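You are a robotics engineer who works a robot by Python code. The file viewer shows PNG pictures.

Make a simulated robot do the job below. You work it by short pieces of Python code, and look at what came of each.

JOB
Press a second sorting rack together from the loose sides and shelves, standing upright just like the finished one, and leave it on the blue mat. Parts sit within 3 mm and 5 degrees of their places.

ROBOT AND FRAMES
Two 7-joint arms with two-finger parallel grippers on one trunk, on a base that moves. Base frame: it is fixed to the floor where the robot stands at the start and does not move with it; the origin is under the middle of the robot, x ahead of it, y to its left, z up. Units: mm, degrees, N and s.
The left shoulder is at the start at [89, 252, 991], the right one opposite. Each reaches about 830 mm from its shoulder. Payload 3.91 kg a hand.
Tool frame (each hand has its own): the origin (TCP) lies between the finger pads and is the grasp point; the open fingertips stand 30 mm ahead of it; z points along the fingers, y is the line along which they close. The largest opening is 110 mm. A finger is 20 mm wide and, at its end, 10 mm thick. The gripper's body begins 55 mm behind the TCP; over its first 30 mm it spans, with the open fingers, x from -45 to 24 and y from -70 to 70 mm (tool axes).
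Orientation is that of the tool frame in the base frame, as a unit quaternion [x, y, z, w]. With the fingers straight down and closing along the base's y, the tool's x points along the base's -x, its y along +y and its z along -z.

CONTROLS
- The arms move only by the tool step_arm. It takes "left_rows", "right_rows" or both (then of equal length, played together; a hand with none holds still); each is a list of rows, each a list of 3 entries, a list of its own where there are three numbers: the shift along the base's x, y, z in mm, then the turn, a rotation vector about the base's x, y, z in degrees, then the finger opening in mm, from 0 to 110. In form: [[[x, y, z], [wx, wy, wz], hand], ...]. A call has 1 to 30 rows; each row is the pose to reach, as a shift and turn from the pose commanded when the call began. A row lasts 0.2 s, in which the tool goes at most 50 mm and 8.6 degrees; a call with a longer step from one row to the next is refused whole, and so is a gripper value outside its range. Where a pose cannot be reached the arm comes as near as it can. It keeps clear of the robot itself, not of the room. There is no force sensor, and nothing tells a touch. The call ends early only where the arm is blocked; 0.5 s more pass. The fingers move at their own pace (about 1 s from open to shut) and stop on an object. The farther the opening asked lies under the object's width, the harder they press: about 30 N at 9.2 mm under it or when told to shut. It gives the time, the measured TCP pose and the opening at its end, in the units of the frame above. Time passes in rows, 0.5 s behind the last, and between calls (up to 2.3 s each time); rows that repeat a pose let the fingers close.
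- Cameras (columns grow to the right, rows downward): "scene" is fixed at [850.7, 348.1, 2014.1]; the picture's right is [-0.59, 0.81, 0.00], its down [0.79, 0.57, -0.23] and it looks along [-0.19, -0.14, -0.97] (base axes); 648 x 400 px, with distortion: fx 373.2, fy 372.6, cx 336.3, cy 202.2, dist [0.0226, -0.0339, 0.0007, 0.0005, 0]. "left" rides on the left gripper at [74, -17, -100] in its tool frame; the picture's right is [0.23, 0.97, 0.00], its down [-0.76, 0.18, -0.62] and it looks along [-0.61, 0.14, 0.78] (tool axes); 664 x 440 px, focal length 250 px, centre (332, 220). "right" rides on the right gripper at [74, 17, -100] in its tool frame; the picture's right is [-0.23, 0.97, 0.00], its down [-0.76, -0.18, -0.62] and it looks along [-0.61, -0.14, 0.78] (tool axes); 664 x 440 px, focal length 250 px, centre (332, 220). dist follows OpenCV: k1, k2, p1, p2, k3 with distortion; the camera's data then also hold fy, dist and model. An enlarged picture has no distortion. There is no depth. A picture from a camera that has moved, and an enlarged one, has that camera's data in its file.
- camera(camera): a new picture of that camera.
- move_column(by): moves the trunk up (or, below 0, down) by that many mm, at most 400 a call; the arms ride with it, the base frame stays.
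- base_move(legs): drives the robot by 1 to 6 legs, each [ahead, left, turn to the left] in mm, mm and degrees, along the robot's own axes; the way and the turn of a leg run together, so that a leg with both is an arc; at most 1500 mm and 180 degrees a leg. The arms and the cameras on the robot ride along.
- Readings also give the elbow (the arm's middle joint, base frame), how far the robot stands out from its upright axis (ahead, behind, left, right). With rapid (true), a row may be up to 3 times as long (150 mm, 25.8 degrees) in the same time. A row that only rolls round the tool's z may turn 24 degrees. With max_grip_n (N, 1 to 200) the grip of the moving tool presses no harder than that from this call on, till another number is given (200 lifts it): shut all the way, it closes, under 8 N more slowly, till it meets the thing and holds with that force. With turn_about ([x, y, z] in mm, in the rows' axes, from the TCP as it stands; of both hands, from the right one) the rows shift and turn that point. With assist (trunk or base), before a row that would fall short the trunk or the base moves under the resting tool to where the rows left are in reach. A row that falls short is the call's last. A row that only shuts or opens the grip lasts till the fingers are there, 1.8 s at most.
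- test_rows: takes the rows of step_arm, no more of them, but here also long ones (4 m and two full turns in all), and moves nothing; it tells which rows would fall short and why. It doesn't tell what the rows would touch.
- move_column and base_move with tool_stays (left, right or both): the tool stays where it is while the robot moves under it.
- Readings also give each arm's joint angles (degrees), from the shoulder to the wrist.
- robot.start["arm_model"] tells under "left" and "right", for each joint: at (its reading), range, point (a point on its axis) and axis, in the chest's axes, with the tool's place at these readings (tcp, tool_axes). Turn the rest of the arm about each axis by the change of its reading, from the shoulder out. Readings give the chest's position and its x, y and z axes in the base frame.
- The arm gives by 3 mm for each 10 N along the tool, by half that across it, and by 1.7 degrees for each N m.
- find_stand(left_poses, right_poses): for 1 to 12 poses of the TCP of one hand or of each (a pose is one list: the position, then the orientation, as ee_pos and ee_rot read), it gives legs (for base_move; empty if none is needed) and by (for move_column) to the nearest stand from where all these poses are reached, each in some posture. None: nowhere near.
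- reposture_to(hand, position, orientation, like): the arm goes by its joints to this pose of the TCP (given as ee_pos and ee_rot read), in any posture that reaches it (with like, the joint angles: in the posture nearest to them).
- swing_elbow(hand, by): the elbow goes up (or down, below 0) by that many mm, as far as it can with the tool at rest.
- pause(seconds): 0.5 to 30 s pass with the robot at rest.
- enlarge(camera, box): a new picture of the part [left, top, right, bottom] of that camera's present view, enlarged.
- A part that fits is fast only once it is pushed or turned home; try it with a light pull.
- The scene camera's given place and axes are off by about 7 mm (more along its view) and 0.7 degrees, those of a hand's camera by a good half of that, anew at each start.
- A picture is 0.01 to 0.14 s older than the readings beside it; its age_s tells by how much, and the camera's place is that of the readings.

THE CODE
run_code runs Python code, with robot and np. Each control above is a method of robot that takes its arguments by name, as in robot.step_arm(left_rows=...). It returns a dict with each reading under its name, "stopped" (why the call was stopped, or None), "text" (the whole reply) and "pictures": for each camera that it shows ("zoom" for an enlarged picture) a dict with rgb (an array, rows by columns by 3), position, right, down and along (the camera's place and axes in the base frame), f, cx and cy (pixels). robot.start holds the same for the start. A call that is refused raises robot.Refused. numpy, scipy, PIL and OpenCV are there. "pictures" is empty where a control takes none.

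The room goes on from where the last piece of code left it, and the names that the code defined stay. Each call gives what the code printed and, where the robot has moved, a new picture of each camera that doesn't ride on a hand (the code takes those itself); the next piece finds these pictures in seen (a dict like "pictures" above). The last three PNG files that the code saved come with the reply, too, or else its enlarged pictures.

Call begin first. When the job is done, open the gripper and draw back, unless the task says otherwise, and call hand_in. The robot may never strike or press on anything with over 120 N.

Request:
begin()

```text
The code runs in /workdir/runs/start0.
time_s: 0.0
left_ee_pos: [482.1, 149.4, 985.8]
left_ee_rot: [0.0, 1.0, 0.0, 0.0]
left_gripper_width: 110.0
left_joint angles: [133.1, 32.4, -66.2, 103.0, -77.1, 115.2, -105.2]
left_elbow: [382.6, 406.0, 1039.0]
right_ee_pos: [388.0, -187.0, 1002.2]
right_ee_rot: [0.0, 1.0, 0.0, 0.0]
right_gripper_width: 110.0
right_joint angles: [136.0, 42.7, -61.3, 121.4, -63.4, 115.2, -93.4]
right_elbow: [346.7, -455.7, 1050.2]
trunk travel left (down, up): [-250.0, 264.0]
robot x, y, heading: [0.1, 2.3, 0.1]
stands out: [528.0, 321.0, 481.0, 533.0]
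chest position: [73.9, -0.1, 1004.5]
chest axes: [[0.8068, 0.0, -0.5908], [0.0, 1.0, 0.0], [0.5908, 0.0, 0.8068]]
at 0 s; pictures: scene
```

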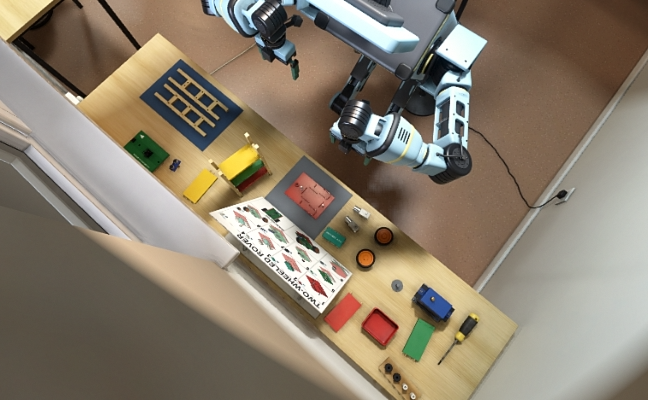

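```python
from PIL import Image
import json
def save(p,name):
    Image.fromarray(p['rgb']).save(name)
for k,v in robot.start.items():
    if k not in('pictures','text'): print(k,v)
r=robot.enlarge(camera='scene',box=[110,40,290,220]); save(r['pictures']['zoom'],'a.png')
print({k:v for k,v in r['pictures']['zoom'].items() if k!='rgb'}, r['pictures']['zoom']['rgb'].shape)
r=robot.enlarge(camera='scene',box=[290,220,520,400]); save(r['pictures']['zoom'],'b.png')
r=robot.camera(camera='right'); save(r['pictures']['right'],'c.png')
print(r['text'])
```

```text
stopped None
time_s 0.0
left_ee_pos [482.1, 149.4, 985.8]
left_ee_rot [0.0, 1.0, 0.0, 0.0]
left_gripper_width 110.0
left_joint angles [133.1, 32.4, -66.2, 103.0, -77.1, 115.2, -105.2]
left_elbow [382.6, 406.0, 1039.0]
right_ee_pos [388.0, -187.0, 1002.2]
right_ee_rot [0.0, 1.0, 0.0, 0.0]
right_gripper_width 110.0
right_joint angles [136.0, 42.7, -61.3, 121.4, -63.4, 115.2, -93.4]
right_elbow [346.7, -455.7, 1050.2]
trunk travel left (down, up) [-250.0, 264.0]
robot x, y, heading [0.1, 2.3, 0.1]
stands out [528.0, 321.0, 481.0, 533.0]
chest position [73.9, -0.1, 1004.5]
chest axes [[0.8068, 0.0, -0.5908], [0.0, 1.0, 0.0], [0.5908, 0.0, 0.8068]]
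arm_model {'left': {'at': [133.12, 32.41, -66.17, 103.01, -77.06, 115.16, -105.23], 'range': [[-66.0, 170.0], [-23.0, 147.0], [-147.0, 147.0], [2.0, 144.0], [-164.0, 164.0], [-115.0, 115.0], [-172.0, 172.0]], 'point': [[20.0, 182.0, 0.0], [20.0, 252.0, 0.0], [81.5, 305.5, 57.6], [227.5, 407.2, 210.9], [240.3, 331.8, 279.6], [227.9, 149.5, 380.7], [260.4, 149.4, 336.3]], 'axis': [[0.0, -1.0, 0.0], [-0.6835, 0.0, 0.7299], [-0.6162, -0.536, -0.577], [0.7833, -0.341, -0.5197], [0.0591, 0.8731, -0.4839], [0.7785, 0.2632, 0.5699], [-0.5907, 0.0002, 0.8069]], 'slides': [False, False, False, False, False, False, False], 'tcp': [340.2, 149.4, 227.4], 'tool_axes': [[-0.8069, -0.0005, -0.5907], [-0.0003, 1.0, -0.0005], [0.5907, -0.0002, -0.8069]]}, 'right': {'at': [135.99, 42.69, -61.32, 121.35, -63.41, 115.16, -93.42], 'range': [[-66.0, 170.0], [-23.0, 147.0], [-147.0, 147.0], [2.0, 144.0], [-164.0, 164.0], [-115.0, 115.0], [-172.0, 172.0]], 'point': [[20.0, -182.0, 0.0], [20.0, -252.0, 0.0], [71.0, -319.7, 52.8], [192.0, -458.3, 198.8], [185.8, -376.8, 261.1], [142.4, -188.1, 339.4], [174.9, -188.1, 295.1]], 'axis': [[0.0, -1.0, 0.0], [0.7192, 0.0, -0.6948], [0.5107, -0.678, 0.5286], [-0.857, -0.3528, 0.3755], [-0.2075, 0.9034, 0.3751], [-0.8053, 0.0599, -0.5898], [0.5908, 0.0001, -0.8068]], 'slides': [False, False, False, False, False, False, False], 'tcp': [254.7, -188.1, 186.1], 'tool_axes': [[-0.8068, 0.0002, -0.5908], [0.0001, 1.0, 0.0002], [0.5908, 0.0001, -0.8068]]}}
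{'position': array([ 850.7,  348.1, 2014.1]), 'right': array([-0.5891,  0.8081,  0.    ]), 'down': array([ 0.7864,  0.5732, -0.2304]), 'along': array([-0.1862, -0.1357, -0.9731]), 'f': 823.6, 'cx': 624.5, 'cy': 358.4, 'age_s': 0.075} (398, 648, 3)
taken
at 0 s; pictures: a.png, b.png, c.png
```

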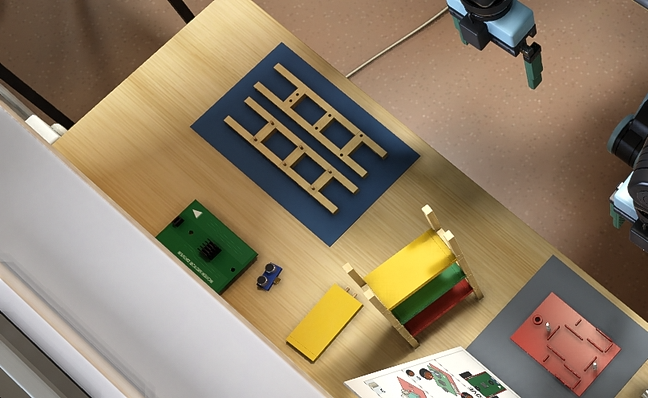

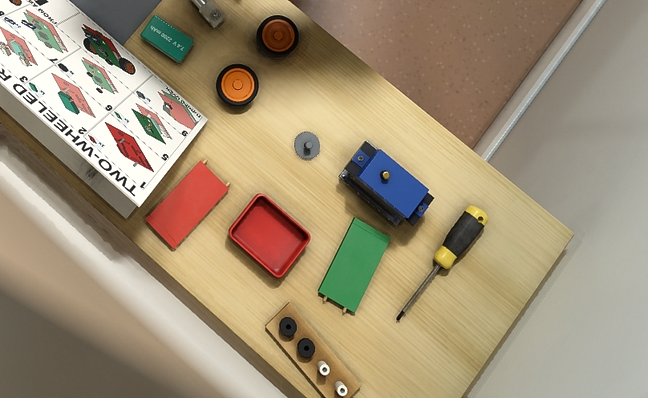

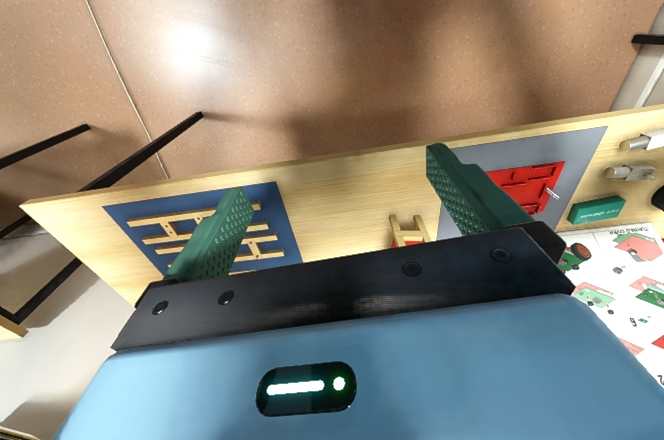

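```python
r=robot.enlarge(camera='scene',box=[145,55,245,150]); save(r['pictures']['zoom'],'a.png'); Z1=r['pictures']['zoom']
r=robot.enlarge(camera='scene',box=[175,125,285,210]); save(r['pictures']['zoom'],'b.png'); Z2=r['pictures']['zoom']
r=robot.enlarge(camera='scene',box=[320,285,440,370]); save(r['pictures']['zoom'],'c.png'); Z3=r['pictures']['zoom']
for Z in (Z1,Z2,Z3): print({k:v for k,v in Z.items() if k!='rgb'})
```

```text
{'position': array([ 850.7,  348.1, 2014.1]), 'right': array([-0.5891,  0.8081,  0.    ]), 'down': array([ 0.7864,  0.5732, -0.2304]), 'along': array([-0.1862, -0.1357, -0.9731]), 'f': 1563.0, 'cx': 914.5, 'cy': 616.2, 'age_s': 0.075}
{'position': array([ 850.7,  348.1, 2014.1]), 'right': array([-0.5891,  0.8081,  0.    ]), 'down': array([ 0.7864,  0.5732, -0.2304]), 'along': array([-0.1862, -0.1357, -0.9731]), 'f': 1744.7, 'cx': 819.8, 'cy': 361.0, 'age_s': 0.075}
{'position': array([ 850.7,  348.1, 2014.1]), 'right': array([-0.5891,  0.8081,  0.    ]), 'down': array([ 0.7864,  0.5732, -0.2304]), 'along': array([-0.1862, -0.1357, -0.9731]), 'f': 1751.7, 'cx': 119.6, 'cy': -387.9, 'age_s': 0.075}
at 0 s; pictures: a.png, b.png, c.png
```

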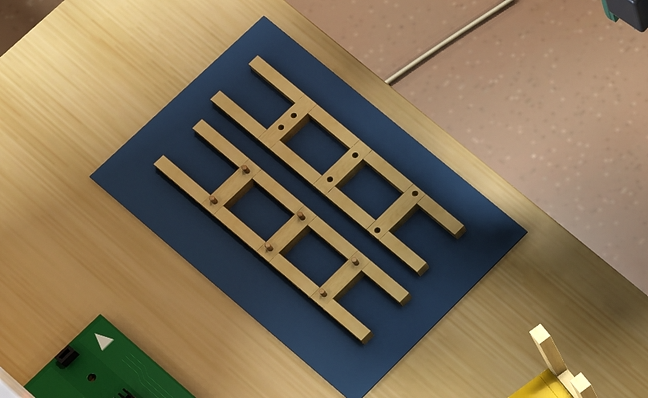

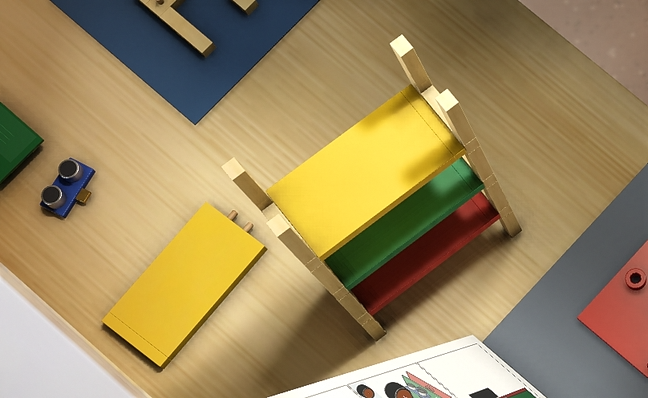

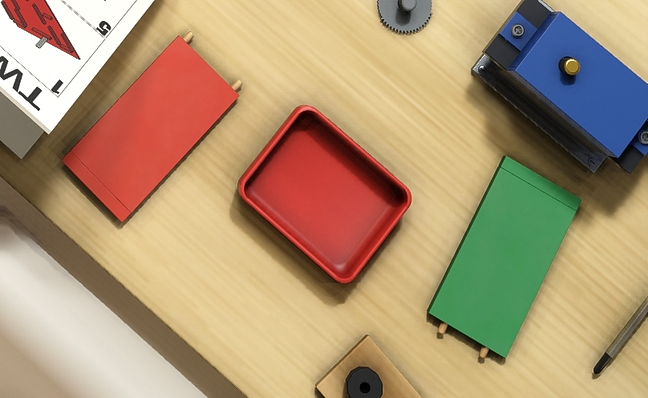

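```python
import cv2
from scipy.spatial.transform import Rotation as Rot
np.set_printoptions(precision=1,suppress=True,linewidth=160)
def ray(P,u,v):
    if 'dist' in P and P.get('dist') is not None:
        K=np.array([[P['f'],0,P['cx']],[0,P.get('fy',P['f']),P['cy']],[0,0,1]])
        x,y=cv2.undistortPoints(np.array([[[u,v]]],float),K,np.array(P['dist'],float))[0,0]
    else:
        x,y=(u-P['cx'])/P['f'],(v-P['cy'])/P['f']
    d=np.array(P['along'])+x*np.array(P['right'])+y*np.array(P['down'])
    return np.array(P['position'],float),d/np.linalg.norm(d)
def onz(P,u,v,z):
    o,d=ray(P,u,v); return o+d*(z-o[2])/d[2]
def proj(P,X):
    d=np.array(X,float)-P['position']
    z=d@P['along']
    return np.stack([P['cx']+P['f']*(d@P['right'])/z,P['cy']+P['f']*(d@P['down'])/z],-1)
def tri(*obs):
    A=np.zeros((3,3));b=np.zeros(3);rs=[]
    for P,u,v in obs:
        o,d=ray(P,u,v);M=np.eye(3)-np.outer(d,d);A+=M;b+=M@o;rs.append((o,M))
    X=np.linalg.solve(A,b)
    return X,[round(float(np.linalg.norm(M@(X-o))),1) for o,M in rs]
S0=robot.start['pictures']['scene']
print({k:v for k,v in S0.items() if k!='rgb'})
R0=robot.camera(camera='right')['pictures']['right']
L0=robot.camera(camera='left')['pictures']['left']
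print({k:v for k,v in R0.items() if k!='rgb'})
save(L0,'a.png')
print(tri((R0,103,207),(Z1,264,16)))
print(tri((R0,276,181),(Z1,527,232)))
print(tri((R0,20,201),(S0,158,33)))
```

```text
{'position': array([ 850.7,  348.1, 2014.1]), 'right': array([-0.6,  0.8,  0. ]), 'down': array([ 0.8,  0.6, -0.2]), 'along': array([-0.2, -0.1, -1. ]), 'f': 373.2, 'cx': 336.3, 'cy': 202.2, 'fy': 372.6, 'dist': array([ 0., -0.,  0.,  0.,  0.]), 'model': 'radial', 'age_s': 0.075}
{'position': array([ 315.8, -170.6, 1102.9]), 'right': array([0.2, 1. , 0. ]), 'down': array([ 0.8, -0.2,  0.6]), 'along': array([ 0.6, -0.1, -0.8]), 'f': 250.4, 'cx': 332.0, 'cy': 220.0, 'age_s': 0.078}
(array([ 492. , -674.8,  703.3]), [2.4, 2.4])
(array([ 516.6, -326.9,  704.1]), [6.1, 6.1])
(array([ 450.2, -847. ,  684.2]), [0.4, 0.4])
at 0 s; pictures: a.png
```

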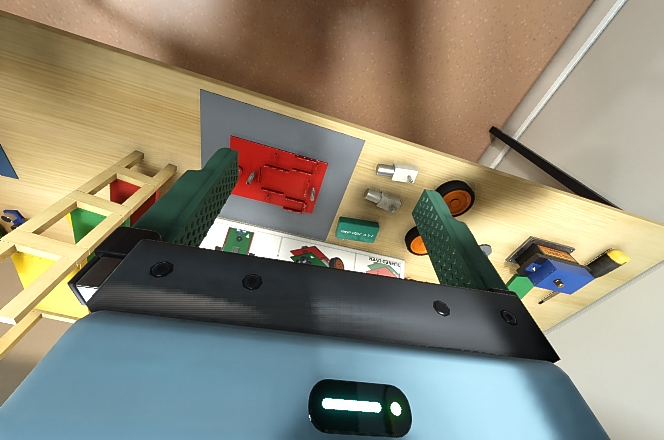

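```python
zt=700
def show(n,P,pts,z):
    print(n,[onz(P,u,v,z)[:2].round(0).tolist() for u,v in pts])
show('table',S0,[(158,33),(76,107),(517,323),(470,399),(325,330)],zt)
show('mat',Z1,[(264,16),(527,232),(90,176)],zt)
show('sideB ends',Z1,[(254,59),(215,95),(461,231),(423,268)],zt+12)
show('sideB holes',Z1,[(294,116),(281,127),(355,155),(330,179),(415,193),(377,230)],zt+12)
show('sideA ends',Z1,[(197,123),(158,160),(406,298),(367,336)],zt+12)
show('sideA pegs',Z1,[(246,171),(214,202),(302,217),(269,249),(357,263),(324,295)],zt+12)
show('yellow',Z2,[(208,202),(265,247),(161,367),(103,321),(235,212),(250,225)],zt+12)
show('red',Z3,[(179,35),(239,95),(123,221),(63,160),(191,34),(240,83)],zt+12)
show('green',Z3,[(504,155),(581,199),(505,358),(428,312),(440,335),(481,360)],zt+12)
show('tray',Z3,[(303,103),(414,198),(345,285),(236,185)],zt+25)
show('rack feet',Z2,[(513,235),(378,338)],zt)
for zz in (880,900,920,940):
    show('rack top',Z2,[(401,44),(447,99),(232,168),(278,225)],zz)
show('sheet',S0,[(209,213),(262,197),(352,273),(316,315)],zt+50)
show('pcb',S0,[(141,131),(169,154),(153,172),(124,147)],zt+5)
print(tri((L0,201,90),(Z2,648,165)))
```

```text
table [[455.0, -833.0], [884.0, -867.0], [579.0, 898.0], [871.0, 893.0], [976.0, 393.0]]
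mat [[490.0, -680.0], [516.0, -336.0], [710.0, -699.0]]
sideB ends [[533.0, -648.0], [582.0, -652.0], [554.0, -379.0], [602.0, -383.0]]
sideB holes [[555.0, -578.0], [571.0, -581.0], [552.0, -507.0], [584.0, -509.0], [549.0, -437.0], [598.0, -441.0]]
sideA ends [[614.0, -646.0], [663.0, -650.0], [633.0, -376.0], [682.0, -381.0]]
sideA pegs [[624.0, -577.0], [664.0, -580.0], [628.0, -505.0], [670.0, -508.0], [633.0, -434.0], [675.0, -438.0]]
yellow [[781.0, -296.0], [782.0, -236.0], [903.0, -239.0], [902.0, -299.0], [774.0, -274.0], [776.0, -258.0]]
red [[830.0, 386.0], [839.0, 445.0], [957.0, 429.0], [949.0, 370.0], [824.0, 393.0], [831.0, 441.0]]
green [[761.0, 621.0], [754.0, 682.0], [874.0, 696.0], [880.0, 636.0], [888.0, 651.0], [885.0, 683.0]]
tray [[817.0, 484.0], [823.0, 584.0], [899.0, 577.0], [890.0, 478.0]]
rack feet [[659.0, -90.0], [786.0, -123.0]]
rack top [[622.0, -180.0], [635.0, -129.0], [761.0, -216.0], [774.0, -164.0]]
rack top [[626.0, -171.0], [639.0, -120.0], [763.0, -206.0], [775.0, -155.0]]
rack top [[630.0, -162.0], [643.0, -112.0], [764.0, -196.0], [777.0, -146.0]]
rack top [[634.0, -152.0], [647.0, -103.0], [766.0, -186.0], [778.0, -137.0]]
sheet [[899.0, -161.0], [746.0, -49.0], [774.0, 357.0], [952.0, 340.0]]
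pcb [[810.0, -591.0], [817.0, -444.0], [904.0, -445.0], [895.0, -598.0]]
(array([539.5, -52.9, 650.6]), [1.6, 1.6])
at 0 s; pictures: none, as the robot has not moved
```

```python
r=robot.enlarge(camera='left',box=[0,140,200,360]); save(r['pictures']['zoom'],'a.png')
r=robot.enlarge(camera='right',box=[110,180,300,290]); save(r['pictures']['zoom'],'b.png')
r=robot.enlarge(camera='scene',box=[205,128,277,200]); save(r['pictures']['zoom'],'c.png')
print(r['text'])
```

```text
5.52 times; it has an f, cx and cy of its own
at 0 s; pictures: a.png, b.png, c.png
```

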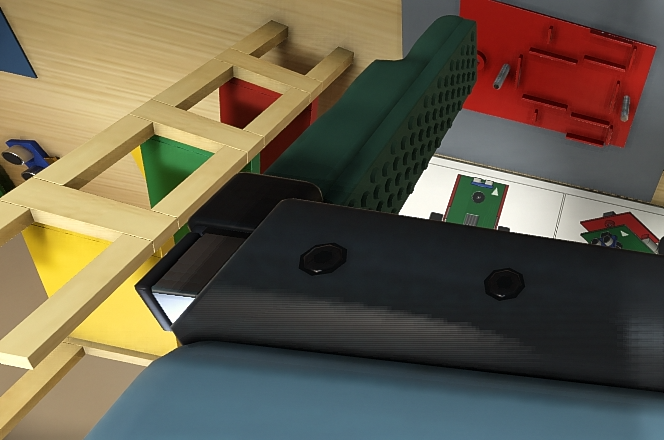

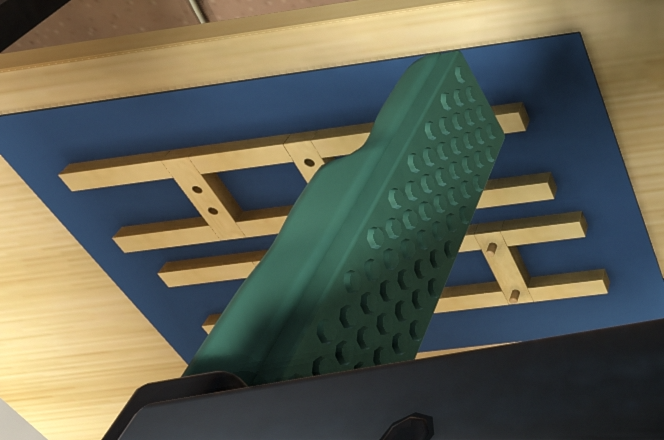

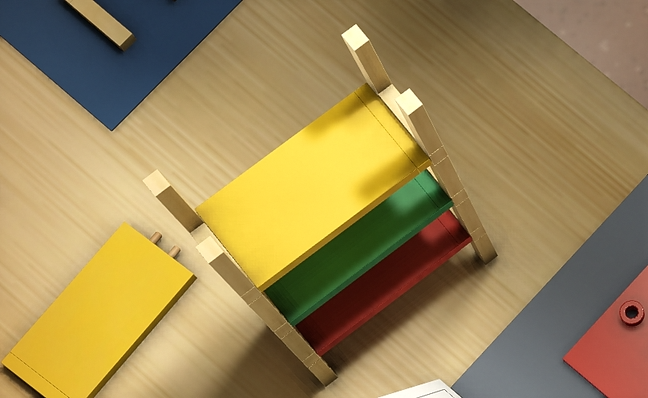

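```python
import time
ST={}
CMD={}
GR={'left':110.,'right':110.}
def upd(r,sync=False):
    for k,v in r.items():
        if k not in('pictures','text'): ST[k]=v
    if sync:
        for h in('left','right'): CMD[h]=pose(h)
def pose(h): return np.array(ST[h+'_ee_pos'],float),Rot.from_quat(ST[h+'_ee_rot'])
upd(robot.start,True)
def mkR(z,x):
    z=np.array(z,float);z/=np.linalg.norm(z);x=np.array(x,float);x-=z*(x@z);x/=np.linalg.norm(x)
    return Rot.from_matrix(np.stack([x,np.cross(z,x),z],1))
def plan(h,p,R,g,v,w,n=None):
    p0,R0_=CMD[h]
    p=p0 if p is None else np.array(p,float); R=R0_ if R is None else R
    rv=(R*R0_.inv()).as_rotvec(degrees=True); d=p-p0
    if n is None: n=max(1,int(np.ceil(max(np.linalg.norm(d)/v,np.linalg.norm(rv)/w))))
    return d,rv,n
def go(h,p=None,R=None,g=None,v=30,w=6,hold=0,quiet=False,**kw):
    if g is not None: GR[h]=float(g)
    d,rv,n=plan(h,p,R,g,v,w)
    k=int(np.ceil(n/(30-hold))); m=int(np.ceil(n/k))
    for j in range(k):
        rows=[[(d/k*(i+1)/m).tolist(),(rv/k*(i+1)/m).tolist(),GR[h]] for i in range(m)]
        if j==k-1: rows+= [rows[-1]]*hold
        r=robot.step_arm(**{h+'_rows':rows},**kw); upd(r)
        CMD[h]=(CMD[h][0]+d/k,Rot.from_rotvec(rv/k,degrees=True)*CMD[h][1])
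        if r['stopped']:
            print('STOPPED',r['stopped']); print(r['text']); CMD[h]=pose(h); return False
    if not quiet: rep(h)
    return True
def rep(h):
    p,R=pose(h)
    print(h,'pos',p,'err',p-CMD[h][0],'rerr',np.round((R*CMD[h][1].inv()).as_rotvec(degrees=True),2).tolist(),'w',ST[h+'_gripper_width'],'q',ST[h+'_joint angles'])
def rel(h,d,**kw): return go(h,CMD[h][0]+np.array(d,float),**kw)
def test(h,*poses):
    p0,R0_=CMD[h]
    rows=[[(np.array(p,float)-p0).tolist(),(R*R0_.inv()).as_rotvec(degrees=True).tolist(),GR[h]] for p,R in poses]
    r=robot.test_rows(**{h+'_rows':rows}); print(r['text']); return r
def cam(h,box=None,name=None):
    r=robot.camera(camera=h) if box is None else robot.enlarge(camera=h,box=[int(b) for b in box])
    P=dict(r['pictures'][h if box is None else 'zoom'])
    if h!='scene': P['pose']=pose(h); P['hand']=h
    if name: save(P,name)
    return P
r=robot.step_arm(left_rows=[[[0,0,30*i],[0,0,0],110] for i in(1,2)],right_rows=[[[0,0,25*i],[0,0,0],110] for i in (1,2)])
print(r['text']); print(r.keys()); upd(r,True)
r=robot.base_move(legs=[[0,-470,0],[0,0,-4.2]]); print(r['text']); upd(r,True)
```

```text
time_s: 1.1
left_ee_pos: [482.7, 149.6, 1045.8]
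left_ee_rot: [0.0, 1.0, 0.0, 0.0]
left_gripper_width: 110.0
left_joint angles: [143.8, 31.0, -70.5, 95.8, -70.1, 115.9, -107.9]
left_elbow: [369.4, 400.3, 1093.9]
right_ee_pos: [387.5, -187.9, 1052.7]
right_ee_rot: [0.0, 1.0, 0.0, 0.0]
right_gripper_width: 110.0
right_joint angles: [145.9, 41.8, -65.1, 115.2, -57.5, 115.9, -95.6]
right_elbow: [334.1, -451.6, 1090.9]
left joints allow a turn about the tool's z of: [60.0, -290.0]
right joints allow a turn about the tool's z of: [280.0, -70.0]
trunk travel left (down, up): [-250.0, 264.0]
robot x, y, heading: [0.1, 2.3, 0.1]
stands out: [529.0, 321.0, 474.0, 528.0]
chest position: [72.4, -0.8, 1004.3]
chest axes: [[0.8076, 0.0, -0.5897], [0.0, 1.0, 0.0], [0.5897, 0.0, 0.8076]]
dict_keys(['stopped', 'text', 'time_s', 'left_ee_pos', 'left_ee_rot', 'left_gripper_width', 'left_joint angles', 'left_elbow', 'right_ee_pos', 'right_ee_rot', 'right_gripper_width', 'right_joint angles', 'right_elbow', "left joints allow a turn about the tool's z of", "right joints allow a turn about the tool's z of", 'trunk travel left (down, up)', 'robot x, y, heading', 'stands out', 'chest position', 'chest axes', 'pictures'])
time_s: 6.2
left_ee_pos: [492.0, -348.0, 1046.4]
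left_ee_rot: [0.034, 0.999, 0.0, 0.0]
left_gripper_width: 110.0
left_joint angles: [143.8, 31.0, -70.5, 95.8, -70.1, 115.9, -107.8]
left_elbow: [397.1, -91.0, 1093.4]
right_ee_pos: [374.4, -679.1, 1052.6]
right_ee_rot: [0.034, 0.999, 0.001, 0.0]
right_gripper_width: 110.0
right_joint angles: [145.8, 41.9, -65.1, 115.3, -57.5, 115.8, -95.6]
right_elbow: [305.0, -940.0, 1097.1]
trunk travel left (down, up): [-251.0, 263.0]
robot x, y, heading: [1.3, -467.4, -4.0]
stands out: [529.0, 321.0, 474.0, 527.0]
chest position: [73.4, -469.0, 1004.8]
chest axes: [[0.8057, -0.0554, -0.5897], [0.0683, 0.9977, -0.0004], [0.5883, -0.04, 0.8076]]
at 6 s; pictures: scene
```

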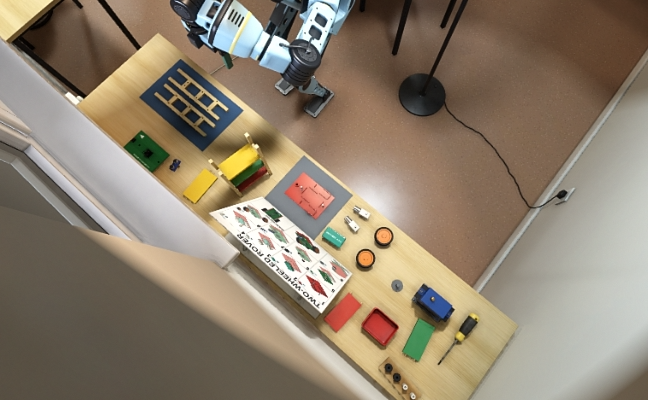

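```python
show('lamp',S0,[(422,95),(399,95),(445,95),(422,116),(396,53),(563,195)],0)
print(robot.test_rows.__doc__)
DOWN=Rot.from_quat([0,1,0,0])
def Rz(a): return Rot.from_euler('z',a,degrees=True)
def Ry(a): return Rot.from_euler('y',a,degrees=True)
def Rx(a): return Rot.from_euler('x',a,degrees=True)
test('right',([560,-600,880],Rz(-4)*DOWN))
go('left',[440,-250,1046])
go('right',[570,-560,860],Rz(-4)*DOWN)
P=cam('right',name='a.png')
```

```text
lamp [[-364.0, 92.0], [-284.0, -18.0], [-444.0, 202.0], [-250.0, 167.0], [-508.0, -191.0], [-309.0, 1059.0]]
None
every row is in reach
left pos [ 440.  -253.  1046.3] err [ 0.  -3.   0.3] rerr [-0.12, -0.11, 0.0] w 110.0 q [151.0, 50.1, -75.8, 110.6, -61.2, 113.9, -111.2]
right pos [ 572.5 -558.7  858.8] err [ 2.5  1.3 -1.2] rerr [0.0, 0.11, 0.1] w 110.0 q [133.6, 16.3, -91.0, 80.1, -83.1, 92.4, -116.1]
at 10 s; pictures: scene, a.png
```

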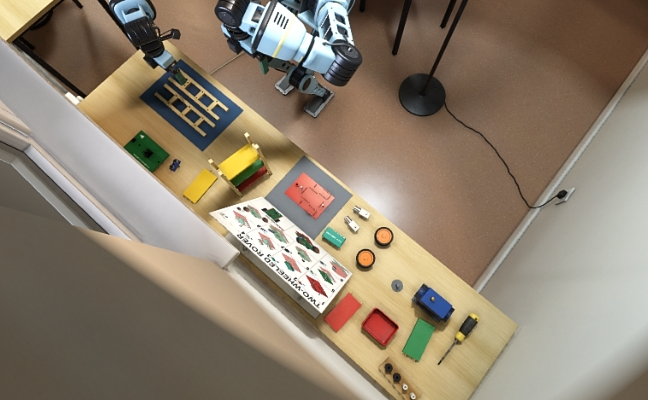

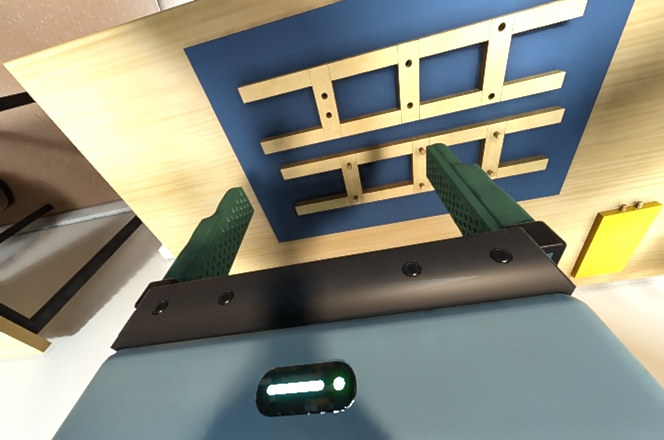

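```python
A=cam('right',[300,45,440,138],'a.png')
B=cam('right',[330,125,440,210],'b.png')
C=cam('right',[560,190,664,290],'c.png')
print({k:v for k,v in A.items() if k!='rgb'})
P1=P
for (u,v),(a,b) in zip([(324,96),(328,115),(408,63),(409,105),(501,27),(491,96)],[(294,116),(281,127),(355,155),(330,179),(415,193),(377,230)]):
    print(tri((P,u,v),(Z1,a,b)))
```

```text
{'position': array([ 499.2, -535.4,  959.1]), 'right': array([ 0.3,  1. , -0. ]), 'down': array([ 0.7, -0.2,  0.6]), 'along': array([ 0.6, -0.2, -0.8]), 'f': 1184.8, 'cx': 152.2, 'cy': 828.0, 'age_s': 0.077, 'pose': (array([ 572.5, -558.7,  858.8]), Rotation.from_matrix(array([[-1. ,  0.1, -0. ],
                            [ 0.1,  1. ,  0. ],
                            [ 0. , -0. , -1. ]]))), 'hand': 'right'}
(array([ 552.1, -561.9,  726.7]), [8.7, 8.7])
(array([ 567.9, -563.8,  726.1]), [8.7, 8.7])
(array([ 548.8, -490.4,  730.4]), [8.8, 8.8])
(array([ 580.6, -493.1,  728.1]), [8.8, 8.8])
(array([ 545.7, -423. ,  730.7]), [8.3, 8.3])
(array([ 593.5, -426. ,  729.1]), [8.8, 8.8])
at 10 s; pictures: a.png, b.png, c.png
```

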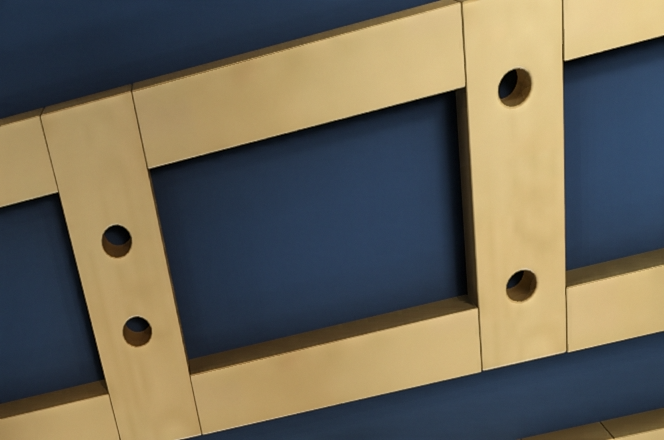

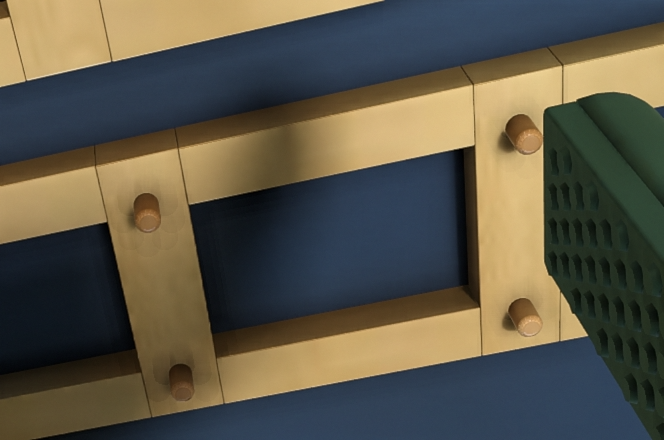

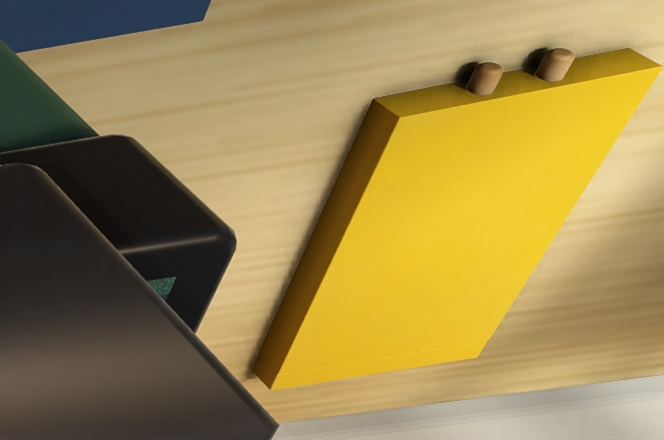

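```python
from scipy.optimize import least_squares
MNT={'left':(np.array([74,-17,-100.]),np.array([[0.23,0.97,0],[-0.76,0.18,-0.62],[-0.61,0.14,0.78]]).T),
     'right':(np.array([74,17,-100.]),np.array([[-0.23,0.97,0],[-0.76,-0.18,-0.62],[-0.61,-0.14,0.78]]).T)}
def camR(P): return np.stack([P['right'],P['down'],P['along']],1)
for h,Pp in(('right',[R0]),('left',[L0])):
    p=Pp[0]; tp=np.array(robot.start[h+'_ee_pos']); Rt=Rot.from_quat(robot.start[h+'_ee_rot'])
    print(h,np.round(Rt.inv().apply(p['position']-tp),2).tolist(),np.round(Rt.inv().as_matrix()@camR(p),4).tolist())
p,R=P['pose'];print(np.round(R.inv().apply(P['position']-p),2).tolist(),np.round(R.inv().as_matrix()@camR(P),4).tolist())
def find_hole(P,uv,rad):
    g=P['rgb'].astype(float)[:,:,0]
    g=cv2.GaussianBlur(g,(0,0),0.8)
    H,W=g.shape
    u,v=uv
    yy,xx=np.mgrid[:H,:W]
    win=(xx-u)**2+(yy-v)**2<(rad*2.6)**2
    if win.sum()<50: return None
    top=np.percentile(g[win],70)
    m=((g<0.76*top)).astype(np.uint8)
    m=cv2.morphologyEx(m,cv2.MORPH_OPEN,np.ones((3,3),np.uint8))
    cs,_=cv2.findContours(m,cv2.RETR_LIST,cv2.CHAIN_APPROX_NONE)
    best=None
    for c in cs:
        a=cv2.contourArea(c)
        if len(c)<12 or a<0.35*np.pi*rad**2 or a>1.8*np.pi*rad**2: continue
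        e=cv2.fitEllipse(c); ea=np.pi*e[1][0]*e[1][1]/4
        if abs(ea/a-1)>0.05 or min(e[1])/max(e[1])<0.45: continue
        if g[int(np.clip(e[0][1],0,H-1)),int(np.clip(e[0][0],0,W-1))]>0.76*top: continue
        d=np.hypot(e[0][0]-u,e[0][1]-v)
        if d<rad*2.6 and (best is None or d<best[0]): best=(d,e)
    return None if best is None else best[1]
HB=np.array([onz(P,u,v,722) for u,v in [(324,96),(328,115),(408,63),(409,105),(501,27),(491,96)]]); print(HB)
for X in HB[:4]:
    print(proj(A,X),find_hole(A,proj(A,X),15))
```

```text
right [72.2, 16.4, -100.7] [[-0.2264, -0.7618, -0.6069], [0.974, -0.1776, -0.1403], [-0.0009, -0.6229, 0.7822]]
left [72.8, -18.7, -100.5] [[0.2279, -0.7616, -0.6068], [0.9736, 0.1791, 0.141], [0.0013, -0.6229, 0.7823]]
[74.91, 18.26, -100.15] [[-0.2273, -0.7616, -0.6069], [0.9738, -0.1768, -0.1428], [0.0015, -0.6234, 0.7819]]
[[ 545.7 -557.4  722. ]
 [ 561.8 -558.9  722. ]
 [ 542.3 -485.   722. ]
 [ 574.6 -487.7  722. ]
 [ 539.5 -415.8  722. ]
 [ 588.  -419.   722. ]]
[114.4 241.3] ((116.39547729492188, 240.73590087890625), (30.226282119750977, 32.9640998840332), 175.1893310546875)
[133.3 331.2] ((136.8489532470703, 331.029541015625), (28.852754592895508, 29.9832763671875), 170.58653259277344)
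[511.8  85.2] ((514.5300903320312, 86.80654907226562), (31.805015563964844, 40.28739547729492), 28.247825622558594)
[516.5 284. ] ((521.1950073242188, 285.23431396484375), (28.132810592651367, 34.339111328125), 42.791343688964844)
at 10 s; pictures: none, as the robot has not moved
```

```python
def snap(h,X,half=55):
    P0=cam(h); uv=proj(P0,X)
    u=np.clip(uv[0],half,664-half); v=np.clip(uv[1],half*440/664,440-half*440/664)
    return cam(h,[u-half,v-half*440/664,u+half,v+half*440/664])
OBS={'left':[],'right':[]}
def collect(h,pts,tag):
    P0=cam(h); n=0; rec={'P0':P0,'cmd':CMD[h],'obs':[],'tag':tag}
    for j in range(0,len(pts),2):
        mid=(pts[j]+pts[j+1])/2; uv=proj(P0,mid)
        if not(10<uv[0]<654 and 5<uv[1]<300): continue
        Z=snap(h,mid,60)
        for i in(j,j+1):
            dist=(pts[i]-Z['position'])@Z['along']
            e=find_hole(Z,proj(Z,pts[i]),3.1*Z['f']/dist*0.95)
            if e is not None:
                rec['obs'].append((i,(e[0][0]-Z['cx'])/Z['f'],(e[0][1]-Z['cy'])/Z['f'],e,Z))
    OBS[h].append(rec); print(tag,[o[0] for o in rec['obs']])
    return rec
def viewpose(h,X,R,u,v,dist):
    t,M=MNT[h]; d=M@np.array([(u-332)/250,(v-220)/250,1]); d/=np.linalg.norm(d)
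    return np.array(X)-R.apply(t+d*dist)
collect('right',HB,'v0')
Cn=HB.mean(0)
views=[(-4,0,0,332,110,230),(25,0,0,332,110,230),(50,0,0,332,120,250),(-30,0,0,332,110,240),(-4,-25,0,332,110,240),(20,-15,25,332,100,240),(-4,10,-20,332,100,260),(-4,0,0,332,130,330)]
VP=[]
for yaw,pit,rol,u,v,d in views:
    R=Rz(yaw)*Ry(pit)*Rx(rol)*DOWN; p=viewpose('right',Cn,R,u,v,d); print(p); VP.append((p,R))
test('right',*VP)
```

```text
v0 [0, 1, 2, 3, 4, 5]
[ 574.2 -492.6  844.2]
[ 574.8 -484.4  844.2]
[ 561.4 -485.9  861.1]
[ 568.4 -497.1  853.8]
[ 514.9 -487.8  847.1]
[ 569.6 -548.6  842.3]
[ 603.3 -442.   862.4]
[ 528.5 -478.8  934.1]
right hand would fall short: row 7, 8 (row 7: the arm would meet the robot's body; short by 25.0 mm and 12.0 degrees; another posture of the arm reaches the last pose; with assist the robot looks for a place from which the rows are in reach)
at 10 s; pictures: scene, 026_zoom.png, 028_zoom.png, 030_zoom.png
```

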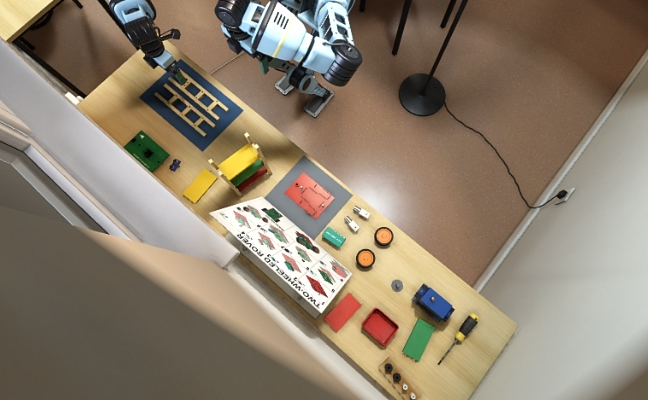

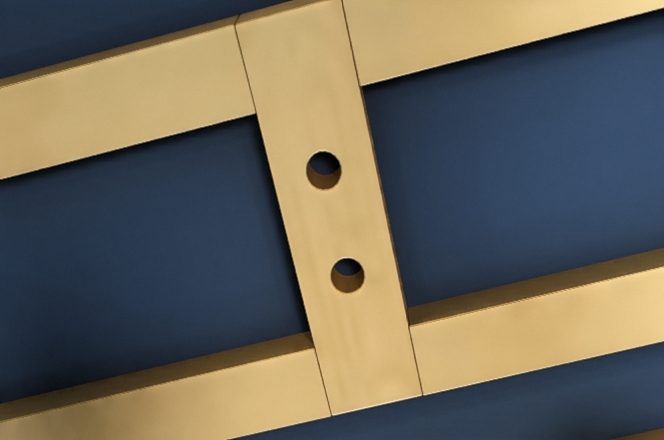

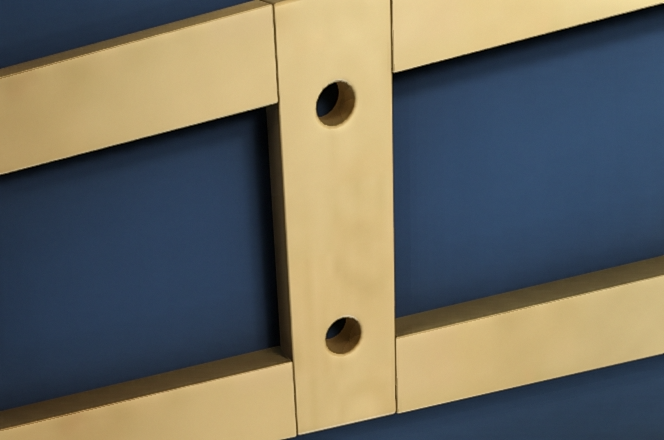

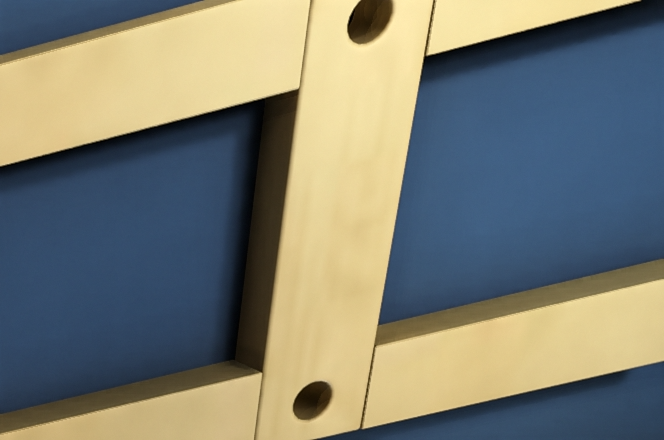

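```python
for i in (0,1,2,3,4,5,7):
    if not go('right',*VP[i],hold=3): break
    collect('right',HB,'v%d'%(i+1))
    rec=OBS['right'][-1]; P0=rec['P0']; p,R=P0['pose']
    print('   cam in tool',np.round(R.inv().apply(P0['position']-p),2), 'chest',ST['chest position'])
save(P0,'a.png')
```

```text
right pos [ 574.3 -491.9  845.1] err [0.1 0.7 0.9] rerr [0.11, -0.0, 0.1] w 110.0 q [131.7, 5.8, -91.9, 71.8, -84.2, 90.5, -114.1]
v1 [0, 1, 2, 3, 4, 5]
   cam in tool [  73.4   18.4 -100.7] chest [72.7, -470.9, 1008.0]
right pos [ 573.8 -483.5  844.6] err [-1.   0.9  0.4] rerr [-0.0, 0.0, -0.04] w 110.0 q [130.9, 4.4, -90.9, 70.2, -85.1, 91.2, -143.1]
v2 [0, 1, 2, 3, 4, 5]
   cam in tool [ 72.1  16.9 -98.7] chest [72.6, -471.0, 1008.0]
right pos [ 559.9 -485.8  860.2] err [-1.5  0.1 -0.9] rerr [0.0, 0.0, -0.31] w 110.0 q [131.8, 6.2, -89.1, 74.9, -84.8, 92.9, -164.9]
v3 [0, 1, 2, 3, 4, 5]
   cam in tool [ 74.1  16.6 -99.7] chest [72.6, -471.0, 1008.0]
right pos [ 567.8 -498.2  854.9] err [-0.6 -1.1  1.1] rerr [-0.14, -0.08, -0.13] w 110.0 q [133.5, 7.1, -92.1, 74.1, -82.7, 91.0, -86.9]
v4 [0, 1, 2, 3, 4, 5]
   cam in tool [ 73.8  18.7 -98.8] chest [73.3, -470.0, 1005.7]
right pos [ 513.5 -489.   847.5] err [-1.4 -1.2  0.4] rerr [-0.16, 0.05, -0.03] w 110.0 q [138.8, 12.2, -98.8, 105.8, -104.7, 82.6, -84.5]
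v5 [0, 1, 2, 3, 4, 5]
   cam in tool [ 73.4  18.1 -98.6] chest [73.2, -469.9, 1006.2]
right pos [ 569.4 -549.1  844.1] err [-0.2 -0.5  1.8] rerr [0.09, -0.05, -0.11] w 110.0 q [125.6, 29.8, -87.1, 91.4, -78.3, 66.2, -147.9]
v6 [0, 2, 3, 4, 5]
   cam in tool [ 71.4  17.9 -99.3] chest [73.5, -470.2, 1008.5]
right pos [ 527.4 -479.2  935.2] err [-1.1 -0.4  1.1] rerr [-0.34, 0.13, -0.01] w 110.0 q [144.0, 6.5, -92.2, 78.7, -72.4, 93.7, -107.7]
v8 [0, 1, 2, 3, 4, 5]
   cam in tool [ 72.9  17.8 -99.6] chest [73.3, -470.1, 1008.5]
at 24 s; pictures: scene, a.png
```

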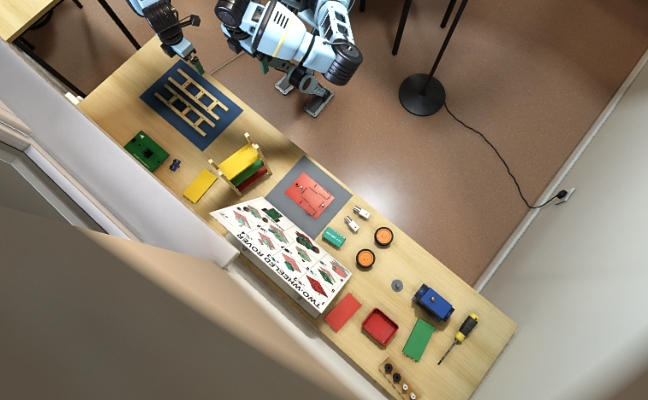

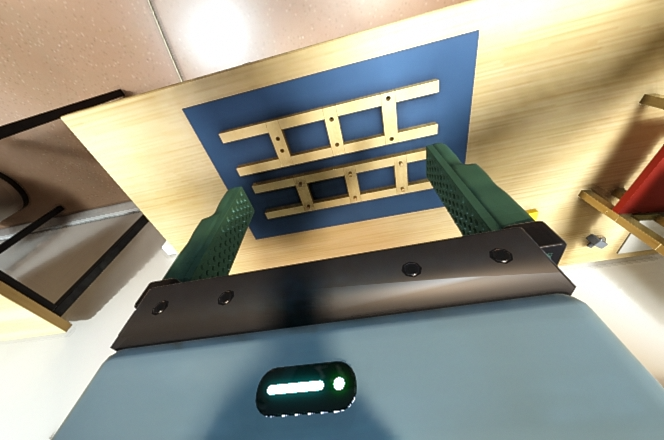

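```python
def orth(M):
    U,S,Vt=np.linalg.svd(M); return U@Vt
NOM={}
for h,s in(('right',-1),('left',1)):
    al=np.array([-74,s*17,95.5]); al=np.array([-0.6069,s*0.141,0.7822]); al/=np.linalg.norm(al)
    ri=np.array([s*0.2265,0.974,0]); ri-=al*(ri@al); ri/=np.linalg.norm(ri)
    NOM[h]=(MNT[h][0],np.stack([ri,np.cross(al,ri),al],1))
def campose(rec,h,src):
    P0=rec['P0']
    if src=='cam': return np.array(P0['position']),orth(camR(P0))
    p,R=P0['pose'] if src=='tcp' else rec['cmd']
    return p+R.apply(NOM[h][0]),R.as_matrix()@NOM[h][1]
def ba(h,src,fitf=False):
    recs=OBS[h]
    def res(x):
        dt,dr,X=x[:3],x[3:6],x[7:].reshape(-1,3); out=[]
        for rec in recs:
            c,M=campose(rec,h,src); c=c+M@dt; M=M@Rot.from_rotvec(dr,degrees=True).as_matrix()
            for i,a,b,*_ in rec['obs']:
                q=M.T@(X[i]-c); k=1+x[6]*fitf
                out+=[(q[0]*k-a*q[2]),(q[1]*k-b*q[2])]
        return np.r_[out,dt*0.03,dr*0.3,x[6]*10]
    s=least_squares(res,np.r_[np.zeros(7),HB.ravel()])
    print(src,'rms',np.sqrt(np.mean(s.fun[:-7]**2)).round(3),'dt',s.x[:3].round(2).tolist(),'dr',s.x[3:6].round(2).tolist(),'f',s.x[6].round(4))
    return s
for src in('cam','tcp','cmd'):
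    s=ba('right',src); print(s.x[7:].reshape(-1,3).round(1).tolist())
    s=ba('right',src,True)
```

```text
cam rms 0.508 dt [-0.93, 4.99, -6.36] dr [0.46, -0.13, 0.83] f 0.0
[[543.5, -556.2, 732.1], [559.6, -557.8, 731.3], [541.5, -484.4, 732.5], [573.6, -487.2, 732.3], [539.3, -415.7, 732.9], [587.3, -419.8, 732.7]]
cam rms 0.505 dt [-0.92, 4.43, -5.16] dr [0.31, -0.13, 0.8] f -0.008
tcp rms 0.377 dt [-0.88, 1.56, -5.64] dr [0.1, 0.12, -0.31] f 0.0
[[542.8, -557.9, 731.1], [558.7, -558.9, 731.5], [539.6, -486.3, 730.6], [571.6, -488.5, 730.6], [536.2, -417.7, 730.3], [584.3, -420.9, 730.3]]
tcp rms 0.374 dt [-0.89, 1.04, -4.51] dr [-0.04, 0.13, -0.33] f -0.0076
cmd rms 0.599 dt [4.16, 6.97, -8.48] dr [0.56, -1.24, 0.76] f -0.0
[[542.8, -557.3, 732.2], [559.1, -558.7, 732.6], [541.4, -484.5, 732.2], [573.8, -487.6, 731.8], [539.8, -415.1, 732.3], [588.3, -419.7, 731.9]]
cmd rms 0.586 dt [4.09, 5.5, -5.37] dr [0.17, -1.23, 0.7] f -0.0207
at 24 s; pictures: none, as the robot has not moved
```

```python
HB=np.array([[542.8,-557.5,731.3],[558.9,-558.6,731.3],[540.4,-485.4,731.3],[572.5,-487.9,731.3],[537.7,-416.6,731.3],[585.8,-420.3,731.3]])
Cn=HB.mean(0)
go('right',[480,-750,960],Rz(-4)*DOWN)
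views=[(-4,0,0,332,110,230),(-30,0,0,332,110,230),(-55,0,0,332,120,250),(25,0,0,332,110,240),(-4,-25,0,332,110,240),(-25,-15,-25,332,100,240),(-4,-10,-35,332,100,260),(-4,0,0,332,130,330)]
VP=[]
for yaw,pit,rol,u,v,d in views:
    R=Rz(yaw)*Ry(pit)*Rx(rol)*DOWN; p=viewpose('left',Cn,R,u,v,d); print(p); VP.append((p,R))
test('left',([480,-400,950],Rz(-4)*DOWN),*VP)
```

```text
right pos [ 481.8 -750.1  959.1] err [ 1.8 -0.1 -0.9] rerr [-0.0, -0.11, 0.1] w 110.0 q [148.6, 49.8, -92.6, 105.1, -72.0, 100.4, -123.4]
[ 572.4 -484.7  853.5]
[ 572.2 -492.   853.5]
[ 558.9 -489.3  870.4]
[ 566.9 -478.8  863.1]
[ 513.1 -481.1  856.4]
[ 572.6 -427.6  851.6]
[ 557.5 -396.1  855.3]
[ 525.3 -492.   943.4]
every row is in reach
at 27 s; pictures: scene
```

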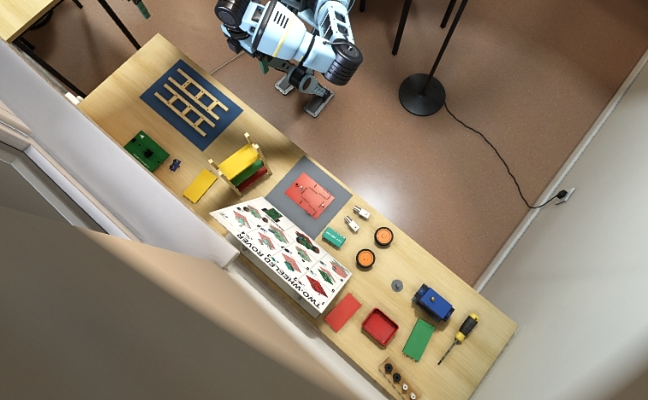

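```python
go('left',[480,-400,950],Rz(-4)*DOWN)
for i in range(len(VP)):
    if not go('left',*VP[i],hold=3): break
    collect('left',HB,'v%d'%(i+1)); print('  elbow',ST['left_elbow'])
save(OBS['left'][0]['P0'],'a.png');save(OBS['left'][6]['P0'],'b.png')
for src in('cam','tcp','cmd'):
    s=ba('left',src); print(s.x[7:].reshape(-1,3).round(1).tolist())
```

```text
left pos [ 479.7 -400.5  949.1] err [-0.3 -0.5 -0.9] rerr [0.12, 0.11, 0.1] w 110.0 q [141.5, 28.7, -84.0, 104.6, -73.2, 99.5, -101.9]
left pos [ 572.8 -487.6  853.6] err [ 0.4 -2.9  0.1] rerr [0.0, 0.11, 0.1] w 110.0 q [131.6, 10.8, -90.1, 76.5, -84.8, 92.3, -114.1]
v1 [0, 1, 2, 3, 4, 5]
  elbow [437.0, -207.4, 1027.7]
left pos [ 571.5 -493.   853.8] err [-0.7 -1.   0.3] rerr [-0.08, 0.14, -0.02] w 110.0 q [130.9, 9.7, -90.1, 75.7, -85.2, 92.1, -140.1]
v2 [0, 1, 2, 3, 4, 5]
  elbow [438.6, -216.7, 1029.1]
left pos [ 559.4 -490.2  870.4] err [ 0.5 -0.9 -0. ] rerr [-0.15, -0.05, -0.18] w 110.0 q [131.7, 11.1, -88.2, 79.3, -84.8, 93.9, -162.7]
v3 [0, 1, 2, 3, 4, 5]
  elbow [438.7, -209.9, 1034.7]
left pos [ 566.6 -479.8  863.3] err [-0.3 -1.   0.2] rerr [0.09, 0.14, -0.29] w 110.0 q [132.8, 12.2, -90.8, 78.7, -83.4, 92.2, -84.7]
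v4 [0, 1, 2, 3, 4, 5]
  elbow [437.3, -201.9, 1037.8]
left pos [ 513.1 -481.6  857.3] err [ 0.  -0.5  0.9] rerr [-0.05, 0.16, -0.0] w 110.0 q [138.2, 17.7, -97.4, 110.0, -105.2, 83.6, -86.0]
v5 [0, 1, 2, 3, 4, 5]
  elbow [432.6, -172.2, 1062.0]
left pos [ 572.3 -428.8  850.4] err [-0.3 -1.2 -1.2] rerr [-0.09, 0.19, 0.19] w 110.0 q [125.1, 35.0, -85.5, 95.5, -79.0, 67.4, -145.6]
v6 [0, 1, 2, 3, 4, 5]
  elbow [406.7, -72.2, 994.7]
left pos [ 559.  -397.6  855.7] err [ 1.5 -1.5  0.4] rerr [0.15, 0.22, 0.1] w 110.0 q [124.3, 44.7, -85.7, 104.8, -79.3, 58.9, -125.8]
v7 [0, 1, 2, 3, 4, 5]
  elbow [379.7, -25.2, 991.7]
left pos [ 525.1 -493.2  943.8] err [-0.2 -1.2  0.4] rerr [-0.11, 0.0, 0.1] w 110.0 q [143.9, 11.6, -90.8, 83.2, -72.8, 94.8, -107.8]
v8 [0, 1, 2, 3, 4, 5]
  elbow [424.5, -205.3, 1099.4]
cam rms 0.696 dt [2.65, 4.77, -5.44] dr [0.69, -1.03, 0.67] f -0.0
[[543.5, -557.5, 732.6], [559.6, -558.9, 732.6], [541.9, -485.0, 732.5], [574.1, -487.9, 732.4], [540.0, -415.5, 732.7], [588.3, -420.0, 732.6]]
tcp rms 0.24 dt [-0.51, 0.03, -2.1] dr [-0.01, -0.16, -0.07] f -0.0
[[544.2, -556.4, 732.4], [560.1, -557.6, 732.4], [541.3, -485.5, 732.3], [573.0, -487.8, 732.3], [538.2, -417.5, 732.5], [585.7, -421.0, 732.5]]
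cmd rms 0.565 dt [-0.86, -3.81, 2.46] dr [-0.42, -0.29, 0.47] f -0.0
[[544.1, -553.4, 731.8], [559.6, -554.6, 732.0], [541.8, -484.1, 732.0], [572.7, -486.6, 732.3], [539.3, -417.7, 732.4], [585.6, -421.4, 732.8]]
at 45 s; pictures: scene, a.png, b.png
```

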